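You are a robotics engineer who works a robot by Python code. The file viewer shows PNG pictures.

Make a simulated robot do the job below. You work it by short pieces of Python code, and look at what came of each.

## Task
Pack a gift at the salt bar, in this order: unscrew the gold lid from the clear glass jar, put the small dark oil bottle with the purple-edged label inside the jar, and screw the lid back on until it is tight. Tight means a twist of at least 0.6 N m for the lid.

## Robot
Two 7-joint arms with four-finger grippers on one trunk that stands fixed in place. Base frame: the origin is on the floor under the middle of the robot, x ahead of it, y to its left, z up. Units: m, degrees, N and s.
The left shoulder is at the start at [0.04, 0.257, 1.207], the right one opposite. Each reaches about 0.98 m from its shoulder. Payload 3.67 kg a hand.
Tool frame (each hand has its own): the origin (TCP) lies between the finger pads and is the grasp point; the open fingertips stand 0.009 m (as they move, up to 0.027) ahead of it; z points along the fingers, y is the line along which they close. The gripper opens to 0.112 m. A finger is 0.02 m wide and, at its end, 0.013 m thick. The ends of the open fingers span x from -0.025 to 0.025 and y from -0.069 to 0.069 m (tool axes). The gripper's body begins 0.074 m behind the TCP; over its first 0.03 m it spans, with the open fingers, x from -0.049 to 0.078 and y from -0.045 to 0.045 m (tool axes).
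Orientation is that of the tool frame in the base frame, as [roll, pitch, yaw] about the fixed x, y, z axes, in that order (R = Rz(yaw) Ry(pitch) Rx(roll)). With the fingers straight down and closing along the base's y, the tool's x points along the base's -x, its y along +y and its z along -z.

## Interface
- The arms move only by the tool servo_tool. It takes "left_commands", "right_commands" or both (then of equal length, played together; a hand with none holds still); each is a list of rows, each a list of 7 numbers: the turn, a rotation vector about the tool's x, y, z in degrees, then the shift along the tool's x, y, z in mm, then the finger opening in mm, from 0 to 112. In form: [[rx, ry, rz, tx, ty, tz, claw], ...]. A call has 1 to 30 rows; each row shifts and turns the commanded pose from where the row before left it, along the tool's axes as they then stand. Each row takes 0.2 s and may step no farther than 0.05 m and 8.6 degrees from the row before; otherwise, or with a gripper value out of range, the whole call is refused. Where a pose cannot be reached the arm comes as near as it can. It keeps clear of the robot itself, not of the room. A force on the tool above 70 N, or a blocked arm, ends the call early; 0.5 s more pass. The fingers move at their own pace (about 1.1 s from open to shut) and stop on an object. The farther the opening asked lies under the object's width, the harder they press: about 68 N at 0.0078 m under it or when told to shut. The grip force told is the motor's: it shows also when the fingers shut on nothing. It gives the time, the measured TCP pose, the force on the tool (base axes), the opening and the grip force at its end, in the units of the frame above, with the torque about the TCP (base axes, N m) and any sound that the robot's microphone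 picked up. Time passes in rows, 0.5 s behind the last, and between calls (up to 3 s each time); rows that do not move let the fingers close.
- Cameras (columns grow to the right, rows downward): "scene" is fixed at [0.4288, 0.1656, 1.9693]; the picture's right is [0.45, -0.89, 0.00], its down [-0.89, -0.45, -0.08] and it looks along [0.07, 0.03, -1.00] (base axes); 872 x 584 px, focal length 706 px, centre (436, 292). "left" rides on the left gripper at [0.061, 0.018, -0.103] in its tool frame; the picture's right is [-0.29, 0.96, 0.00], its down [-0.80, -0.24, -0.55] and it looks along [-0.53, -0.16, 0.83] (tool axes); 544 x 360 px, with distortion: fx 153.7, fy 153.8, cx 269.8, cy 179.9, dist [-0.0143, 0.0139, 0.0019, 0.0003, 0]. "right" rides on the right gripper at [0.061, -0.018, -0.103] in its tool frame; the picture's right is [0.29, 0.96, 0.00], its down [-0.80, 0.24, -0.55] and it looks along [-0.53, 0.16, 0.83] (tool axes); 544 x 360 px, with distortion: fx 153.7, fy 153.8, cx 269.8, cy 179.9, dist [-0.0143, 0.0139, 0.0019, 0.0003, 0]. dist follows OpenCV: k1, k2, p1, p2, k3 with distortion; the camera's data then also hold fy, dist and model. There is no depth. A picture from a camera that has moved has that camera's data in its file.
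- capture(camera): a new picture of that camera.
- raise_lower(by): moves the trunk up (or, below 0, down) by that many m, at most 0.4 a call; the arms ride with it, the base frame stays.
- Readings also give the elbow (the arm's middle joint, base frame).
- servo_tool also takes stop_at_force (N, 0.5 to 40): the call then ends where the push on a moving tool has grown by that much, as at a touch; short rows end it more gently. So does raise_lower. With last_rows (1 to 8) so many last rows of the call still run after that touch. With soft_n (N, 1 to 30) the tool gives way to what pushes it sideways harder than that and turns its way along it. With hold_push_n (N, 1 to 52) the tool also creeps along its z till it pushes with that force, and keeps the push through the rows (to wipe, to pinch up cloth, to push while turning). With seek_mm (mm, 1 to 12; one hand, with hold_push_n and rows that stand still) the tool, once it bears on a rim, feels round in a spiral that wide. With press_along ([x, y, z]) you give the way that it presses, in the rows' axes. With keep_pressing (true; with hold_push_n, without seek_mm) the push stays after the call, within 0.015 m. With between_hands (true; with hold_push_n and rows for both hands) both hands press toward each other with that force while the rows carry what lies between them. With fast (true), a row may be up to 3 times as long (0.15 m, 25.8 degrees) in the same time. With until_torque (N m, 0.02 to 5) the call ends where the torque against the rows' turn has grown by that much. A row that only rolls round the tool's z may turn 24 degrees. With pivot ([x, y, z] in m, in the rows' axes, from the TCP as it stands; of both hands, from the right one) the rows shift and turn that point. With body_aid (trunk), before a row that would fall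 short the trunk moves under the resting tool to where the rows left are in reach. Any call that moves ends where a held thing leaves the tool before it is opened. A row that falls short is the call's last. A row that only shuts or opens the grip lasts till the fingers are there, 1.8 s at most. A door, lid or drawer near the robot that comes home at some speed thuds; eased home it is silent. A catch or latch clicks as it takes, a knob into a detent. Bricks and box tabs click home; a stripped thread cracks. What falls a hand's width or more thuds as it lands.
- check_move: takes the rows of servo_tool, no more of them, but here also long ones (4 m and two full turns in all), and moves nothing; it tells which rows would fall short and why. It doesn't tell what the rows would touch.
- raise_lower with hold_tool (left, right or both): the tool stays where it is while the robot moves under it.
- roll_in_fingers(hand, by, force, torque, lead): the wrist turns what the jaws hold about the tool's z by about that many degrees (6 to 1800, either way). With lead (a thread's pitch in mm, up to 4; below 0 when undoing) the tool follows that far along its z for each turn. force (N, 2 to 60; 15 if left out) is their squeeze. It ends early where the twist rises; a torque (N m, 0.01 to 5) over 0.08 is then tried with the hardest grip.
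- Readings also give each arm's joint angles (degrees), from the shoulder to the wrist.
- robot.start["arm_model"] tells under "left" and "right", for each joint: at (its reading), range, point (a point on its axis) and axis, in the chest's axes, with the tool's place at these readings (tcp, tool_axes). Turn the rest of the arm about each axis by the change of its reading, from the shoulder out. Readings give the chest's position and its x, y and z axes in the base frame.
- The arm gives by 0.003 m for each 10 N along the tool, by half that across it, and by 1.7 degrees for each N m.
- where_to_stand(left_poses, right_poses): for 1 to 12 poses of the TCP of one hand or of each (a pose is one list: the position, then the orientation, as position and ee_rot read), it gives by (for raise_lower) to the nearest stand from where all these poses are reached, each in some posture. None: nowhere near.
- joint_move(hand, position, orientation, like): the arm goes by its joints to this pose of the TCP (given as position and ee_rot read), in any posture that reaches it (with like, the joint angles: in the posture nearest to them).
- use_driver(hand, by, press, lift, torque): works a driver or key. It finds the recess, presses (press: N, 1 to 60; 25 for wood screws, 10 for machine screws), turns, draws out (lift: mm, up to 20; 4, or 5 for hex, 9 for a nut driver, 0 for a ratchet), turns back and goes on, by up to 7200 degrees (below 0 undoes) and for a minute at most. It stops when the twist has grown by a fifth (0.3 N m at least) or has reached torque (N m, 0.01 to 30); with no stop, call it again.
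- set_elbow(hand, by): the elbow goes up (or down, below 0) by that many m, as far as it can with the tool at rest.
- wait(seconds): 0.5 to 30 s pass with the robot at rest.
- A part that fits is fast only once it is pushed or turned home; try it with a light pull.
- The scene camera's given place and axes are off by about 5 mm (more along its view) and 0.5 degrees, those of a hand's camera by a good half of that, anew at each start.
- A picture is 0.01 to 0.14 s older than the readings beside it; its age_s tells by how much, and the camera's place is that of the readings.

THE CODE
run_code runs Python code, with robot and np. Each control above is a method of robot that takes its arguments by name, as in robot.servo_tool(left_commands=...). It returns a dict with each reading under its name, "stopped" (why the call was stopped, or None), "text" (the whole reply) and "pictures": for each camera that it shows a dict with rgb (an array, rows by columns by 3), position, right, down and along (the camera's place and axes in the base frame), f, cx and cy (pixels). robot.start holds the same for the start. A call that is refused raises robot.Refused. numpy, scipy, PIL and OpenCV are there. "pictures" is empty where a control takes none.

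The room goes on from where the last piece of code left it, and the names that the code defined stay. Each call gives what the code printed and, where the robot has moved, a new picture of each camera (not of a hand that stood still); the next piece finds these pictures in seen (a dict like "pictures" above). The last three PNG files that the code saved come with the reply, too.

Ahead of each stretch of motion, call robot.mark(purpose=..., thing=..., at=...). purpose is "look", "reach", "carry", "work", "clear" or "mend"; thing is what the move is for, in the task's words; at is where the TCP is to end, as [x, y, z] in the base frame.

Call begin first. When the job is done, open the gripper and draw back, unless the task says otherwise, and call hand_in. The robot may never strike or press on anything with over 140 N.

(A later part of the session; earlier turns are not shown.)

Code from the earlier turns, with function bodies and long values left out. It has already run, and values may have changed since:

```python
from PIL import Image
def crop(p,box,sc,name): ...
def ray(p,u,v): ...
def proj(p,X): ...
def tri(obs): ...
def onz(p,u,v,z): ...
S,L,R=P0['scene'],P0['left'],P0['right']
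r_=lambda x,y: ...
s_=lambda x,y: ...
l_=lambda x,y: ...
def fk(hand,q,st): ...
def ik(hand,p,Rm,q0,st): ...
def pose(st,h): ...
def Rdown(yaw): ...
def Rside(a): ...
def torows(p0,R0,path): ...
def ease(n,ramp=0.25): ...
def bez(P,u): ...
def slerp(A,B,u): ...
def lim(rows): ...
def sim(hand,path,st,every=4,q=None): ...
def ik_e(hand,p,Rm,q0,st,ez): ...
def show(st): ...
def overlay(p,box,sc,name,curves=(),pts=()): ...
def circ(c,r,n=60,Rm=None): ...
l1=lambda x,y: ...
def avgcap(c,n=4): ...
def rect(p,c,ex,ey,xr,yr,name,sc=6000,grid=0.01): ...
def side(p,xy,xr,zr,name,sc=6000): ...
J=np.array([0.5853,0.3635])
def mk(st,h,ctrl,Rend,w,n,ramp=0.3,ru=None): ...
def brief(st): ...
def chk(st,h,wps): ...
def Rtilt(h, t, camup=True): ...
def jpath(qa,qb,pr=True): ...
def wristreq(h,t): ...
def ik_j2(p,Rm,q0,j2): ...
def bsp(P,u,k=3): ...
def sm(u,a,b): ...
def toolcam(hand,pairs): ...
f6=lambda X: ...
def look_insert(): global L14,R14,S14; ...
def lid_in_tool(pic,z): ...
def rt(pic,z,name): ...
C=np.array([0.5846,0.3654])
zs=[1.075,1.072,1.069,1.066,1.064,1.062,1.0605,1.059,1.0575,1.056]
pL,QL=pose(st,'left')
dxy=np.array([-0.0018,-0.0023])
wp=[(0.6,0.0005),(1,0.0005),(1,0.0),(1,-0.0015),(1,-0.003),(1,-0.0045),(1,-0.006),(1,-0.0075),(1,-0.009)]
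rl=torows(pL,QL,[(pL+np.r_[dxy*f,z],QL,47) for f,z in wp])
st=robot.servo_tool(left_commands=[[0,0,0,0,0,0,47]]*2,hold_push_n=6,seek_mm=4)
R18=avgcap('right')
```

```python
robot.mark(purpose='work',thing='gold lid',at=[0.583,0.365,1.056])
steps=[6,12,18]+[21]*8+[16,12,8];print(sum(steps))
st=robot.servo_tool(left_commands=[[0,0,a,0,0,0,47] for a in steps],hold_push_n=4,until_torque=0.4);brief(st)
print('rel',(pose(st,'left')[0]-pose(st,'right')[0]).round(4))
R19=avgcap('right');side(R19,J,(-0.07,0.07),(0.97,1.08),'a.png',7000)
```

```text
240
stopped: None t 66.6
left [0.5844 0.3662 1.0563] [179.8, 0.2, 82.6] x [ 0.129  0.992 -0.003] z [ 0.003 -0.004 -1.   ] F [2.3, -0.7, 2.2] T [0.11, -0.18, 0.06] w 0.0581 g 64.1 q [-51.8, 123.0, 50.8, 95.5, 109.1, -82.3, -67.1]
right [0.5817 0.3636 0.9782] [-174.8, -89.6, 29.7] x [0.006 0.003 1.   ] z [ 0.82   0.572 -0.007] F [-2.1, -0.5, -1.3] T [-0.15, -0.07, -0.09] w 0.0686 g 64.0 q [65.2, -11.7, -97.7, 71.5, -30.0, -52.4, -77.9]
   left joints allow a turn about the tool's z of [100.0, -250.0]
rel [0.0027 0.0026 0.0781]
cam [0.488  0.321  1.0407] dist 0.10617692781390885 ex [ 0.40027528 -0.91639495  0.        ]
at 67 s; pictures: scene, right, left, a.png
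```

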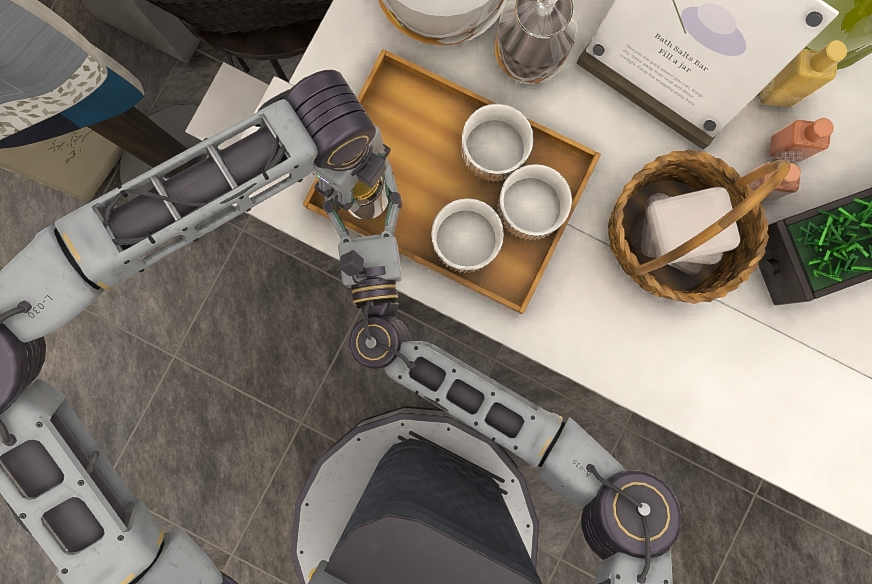

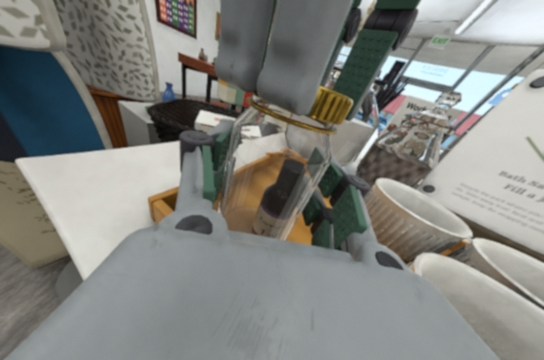

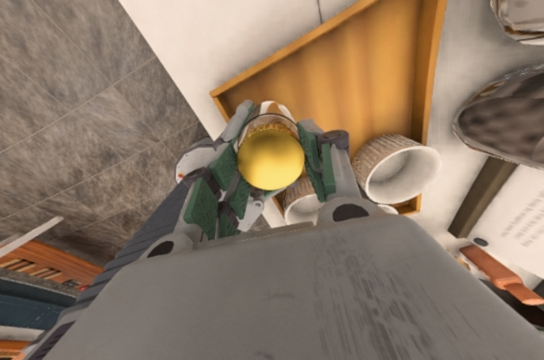

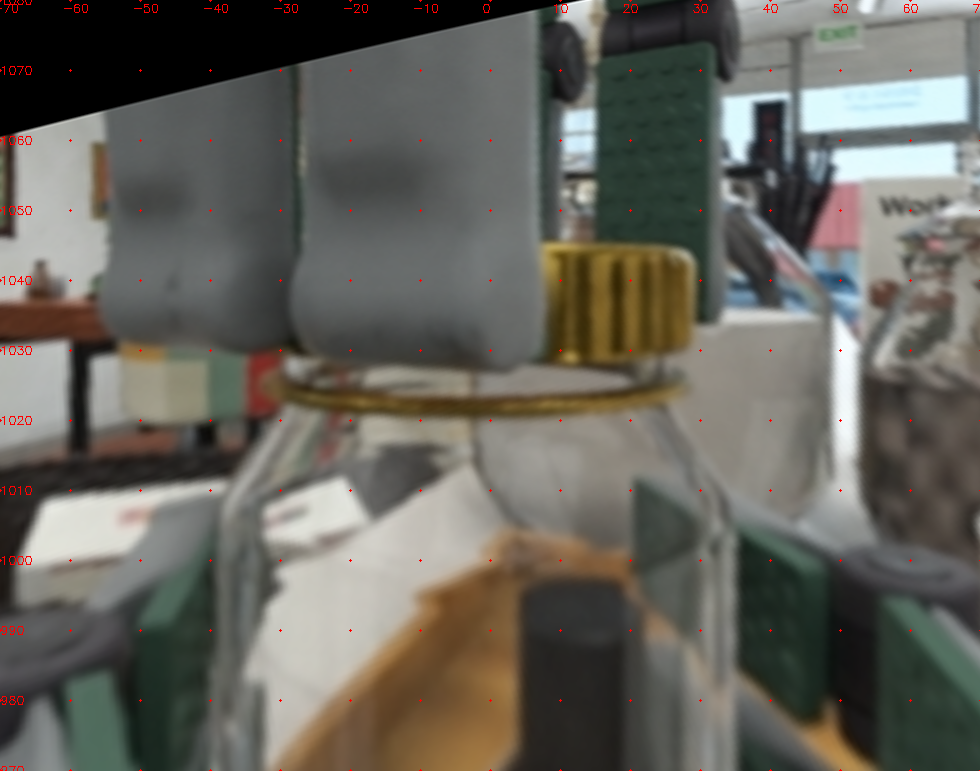

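```python
st=robot.servo_tool(left_commands=[[0,0,3.3,0,0,3.3*4/360,47]]*30,until_torque=0.85);brief(st)
print('rel',(pose(st,'left')[0]-pose(st,'right')[0]).round(4))
R20=avgcap('right');side(R20,J,(-0.07,0.07),(0.97,1.08),'a.png',7000)
```

```text
stopped: stopped in row 8 (left hand): the torque grew by the amount asked; the commanded pose is now the measured one t 69.6
left [0.5839 0.3659 1.056 ] [179.7, 0.2, 59.7] x [ 0.505  0.863 -0.003] z [ 0.003 -0.006 -1.   ] F [0.5, -0.9, 0.6] T [0.05, -0.03, -0.02] w 0.0581 g 64.1 q [-50.2, 123.6, 48.7, 95.7, 110.2, -81.4, -90.2]
right [0.5814 0.3634 0.9782] [-157.7, -89.7, 11.5] x [0.005 0.001 1.   ] z [ 0.831  0.556 -0.005] F [-0.2, 2.1, -0.6] T [0.09, -0.04, 0.06] w 0.0686 g 64.3 q [64.9, -12.2, -97.5, 71.3, -29.8, -53.9, -78.4]
   left joints allow a turn about the tool's z of [80.0, -270.0]
   stopped in row 8 (left hand) the torque grew by the amount asked; the commanded pose is now the measured one
rel [0.0025 0.0025 0.0778]
cam [0.4871 0.3223 1.0415] dist 0.10649262885289298 ex [ 0.38688124 -0.92212955  0.        ]
at 70 s; pictures: scene, right, left, a.png
```

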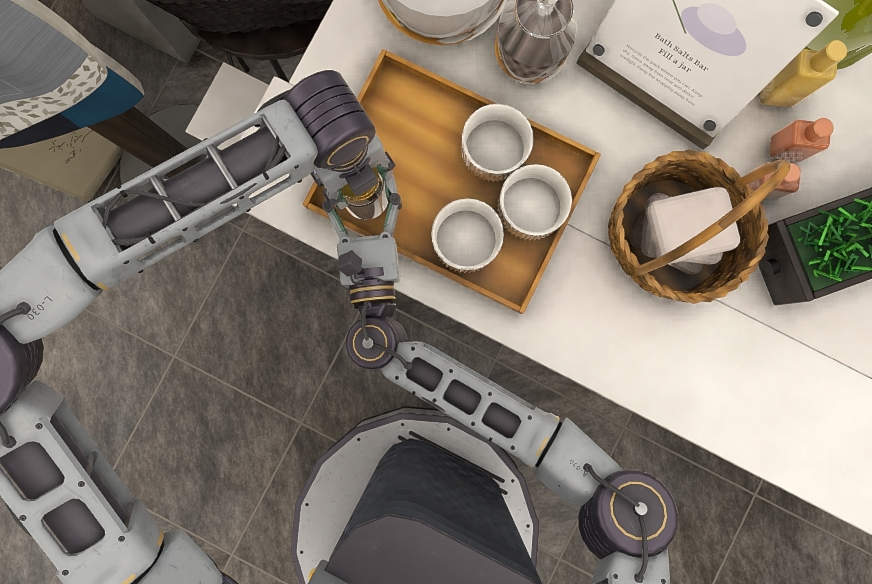

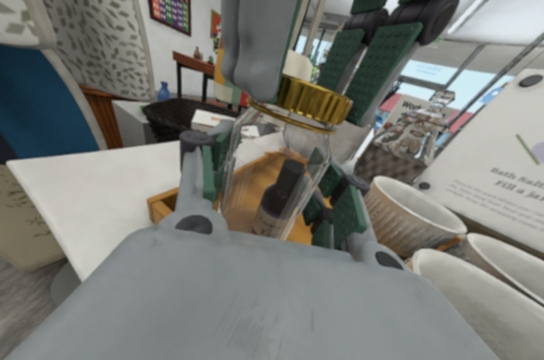

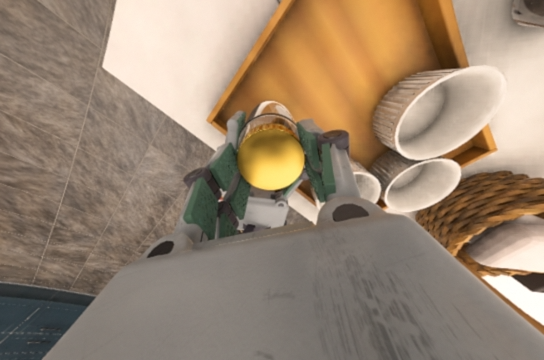

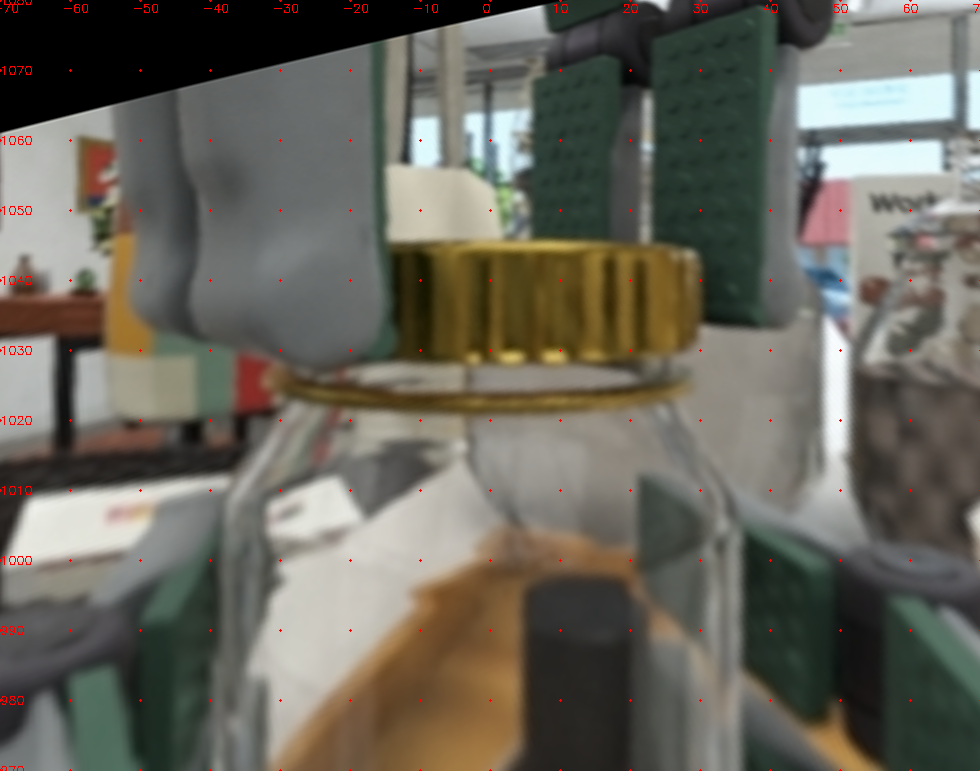

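```python
st=robot.servo_tool(left_commands=[[0,0,1.2,0,0,0,47]]*3+[[0,0,0,0,0,0,47]]*2,until_torque=1.3);brief(st)
print('rel',(pose(st,'left')[0]-pose(st,'right')[0]).round(4))
```

```text
stopped: None t 71.3
left [0.5841 0.3664 1.0561] [179.5, 0.4, 57.0] x [ 0.545  0.839 -0.007] z [ 0.004 -0.011 -1.   ] F [0.2, -1.3, -0.1] T [0.01, -0.08, 0.98] w 0.0581 g 64.1 q [-50.3, 123.4, 48.8, 95.7, 110.1, -81.4, -93.1]
right [0.5817 0.3637 0.9782] [160.0, -89.6, 51.9] x [0.004 0.005 1.   ] z [ 0.849  0.528 -0.007] F [0.7, -0.2, 0.5] T [-0.05, -0.11, -1.04] w 0.0686 g 64.5 q [64.5, -13.2, -97.3, 70.4, -29.4, -55.8, -79.2]
   left_mean force [0.4, -0.94, -0.53]
   right_mean force [-0.76, 0.56, 0.35]
   left joints allow a turn about the tool's z of [80.0, -280.0]
rel [0.0024 0.0027 0.0779]
at 71 s; pictures: scene, right
```

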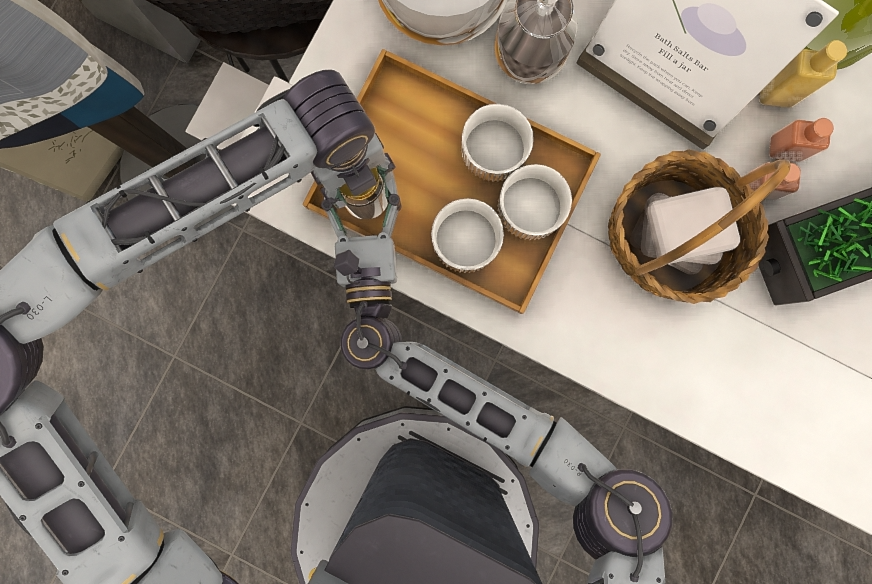

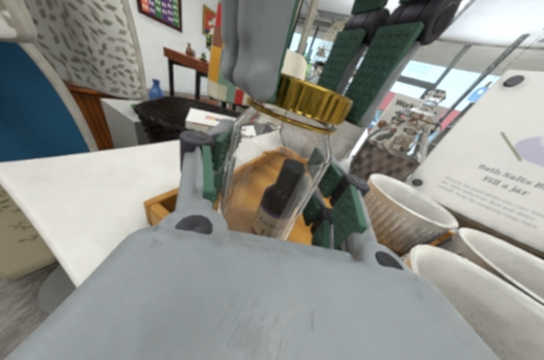

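```python
robot.mark(purpose='clear',thing='gold lid',at=[0.584,0.366,1.18])
st=robot.servo_tool(left_commands=[[0,0,0,0,0,0,78]]);brief(st)
pL,QL=pose(st,'left');pR,QR=pose(st,'right')
rl,_=mk(st,'left',[pL+[0,0,0.09],pL+[-0.01,0.05,0.145]],QL,78,12)
rr,_=mk(st,'right',[pR+QR.apply([0,0,-0.08]),pR+QR.apply([0.015,0,-0.135])],QR,96,8)
rr=[[0,0,0,0,0,0,96]]*4+rr
c=robot.check_move(left_commands=rl,right_commands=rr);print(c['text'])
if c['text'].startswith('every') and st['left_width']>0.07:
    robot.mark(purpose='clear',thing='clear glass jar',at=[float(v) for v in pR+QR.apply([0.015,0,-0.135])])
    st=robot.servo_tool(left_commands=rl,right_commands=rr);brief(st)
R21=avgcap('right');S21=avgcap('scene');side(R21,J,(-0.07,0.07),(0.86,1.06),'a.png',5000)
Image.fromarray((np.abs(S21['rgb'].astype(int)-S['rgb'].astype(int))*2).clip(0,255).astype(np.uint8)).save('b.png')
```

```text
stopped: None t 72.1
left [0.5839 0.366  1.0562] [179.5, 0.4, 56.4] x [ 0.553  0.833 -0.007] z [ 0.003 -0.011 -1.   ] F [0.7, 0.2, -0.4] T [-0.02, -0.03, -0.05] w 0.0775 g 0.1 q [-50.3, 123.4, 48.9, 95.6, 110.3, -81.4, -93.6]
right [0.5816 0.3656 0.9786] [-163.0, -89.5, 16.9] x [0.008 0.003 1.   ] z [ 0.83   0.558 -0.008] F [-1.7, 0.7, -0.6] T [0.06, 0.02, 0.02] w 0.0686 g 64.5 q [64.9, -12.3, -97.5, 71.2, -29.6, -53.9, -78.5]
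   left_mean force [0.45, -0.11, -0.33]
   right_mean force [-0.8, 0.0, 0.04]
   left joints allow a turn about the tool's z of [80.0, -280.0]
every row is in reach
stopped: None t 75.0
left [0.5746 0.4146 1.2021] [179.5, 0.4, 56.4] x [ 0.553  0.833 -0.007] z [ 0.003 -0.011 -1.   ] F [0.2, -0.6, 0.0] T [0.01, 0.0, 0.01] w 0.0775 g 0.0 q [-39.4, 123.4, 51.5, 86.1, 115.2, -97.3, -101.4]
right [0.4696 0.29   0.9946] [-171.0, -89.5, 24.6] x [0.008 0.004 1.   ] z [ 0.833  0.553 -0.009] F [-0.3, -0.4, -0.3] T [0.02, -0.03, -0.04] w 0.0958 g 0.0 q [63.3, 0.4, -100.3, 101.1, -29.5, -70.7, -85.6]
   left joints allow a turn about the tool's z of [70.0, -290.0]
   right joints allow a turn about the tool's z of [140.0, -130.0]
cam [0.3755 0.2482 1.0559] dist 0.23939534247766814 ex [ 0.48163009 -0.87637461  0.        ]
at 75 s; pictures: scene, right, left, a.png, b.png
```

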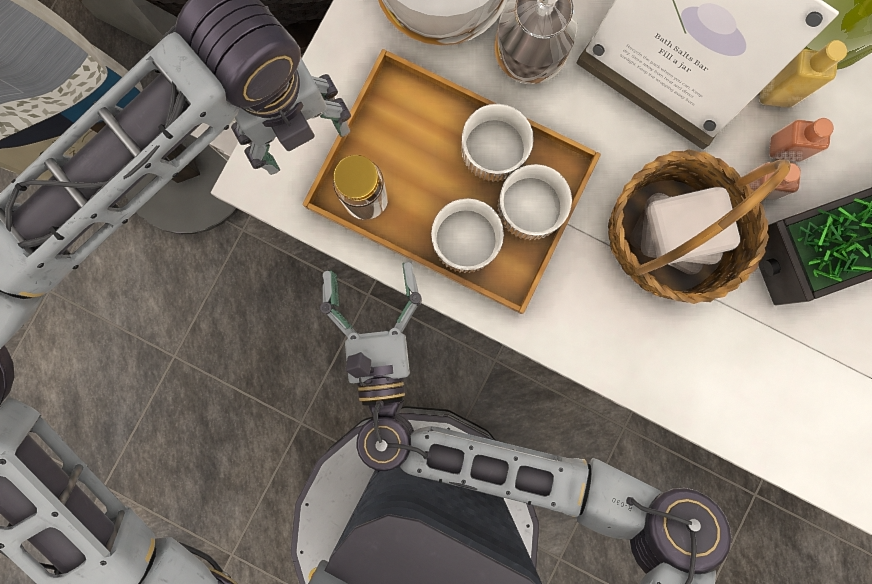

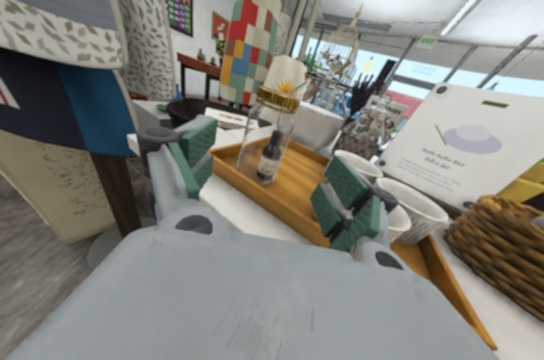

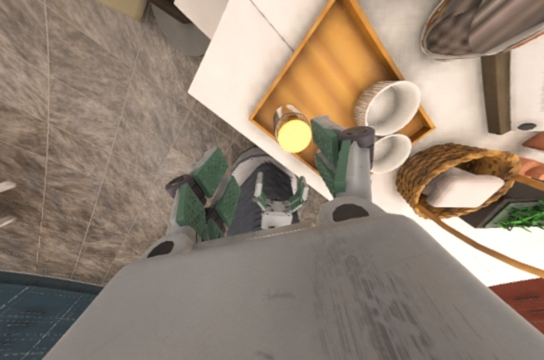

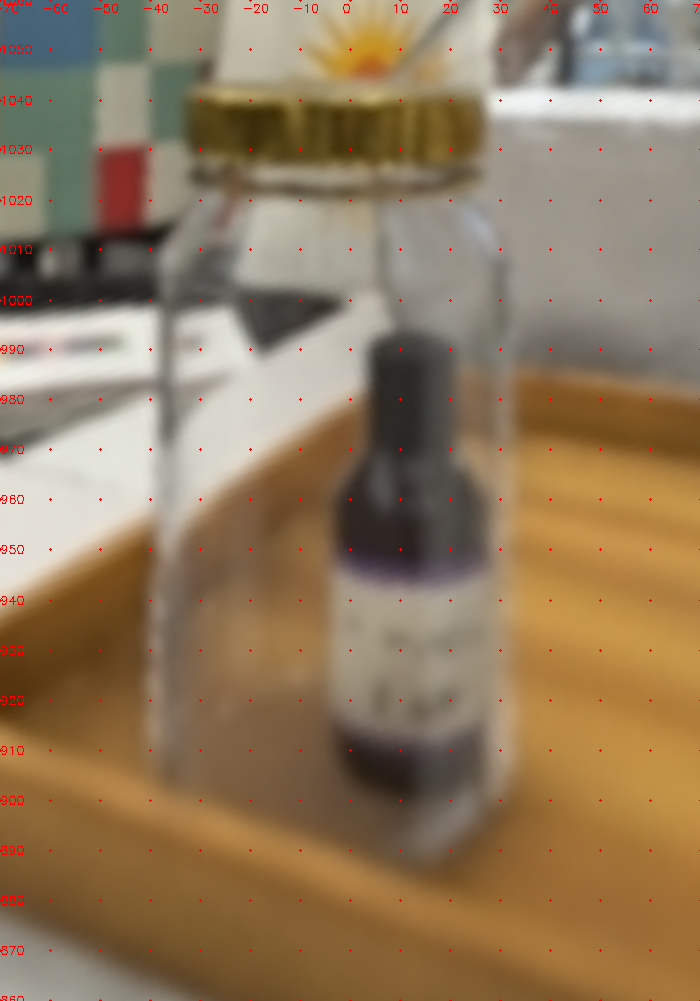

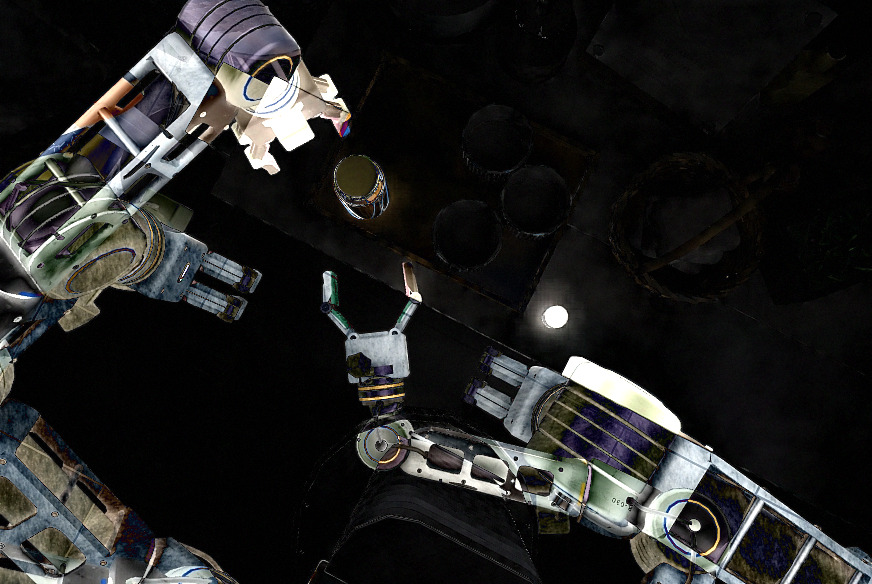

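Request:
hand_in()

```text
Handed in.
```

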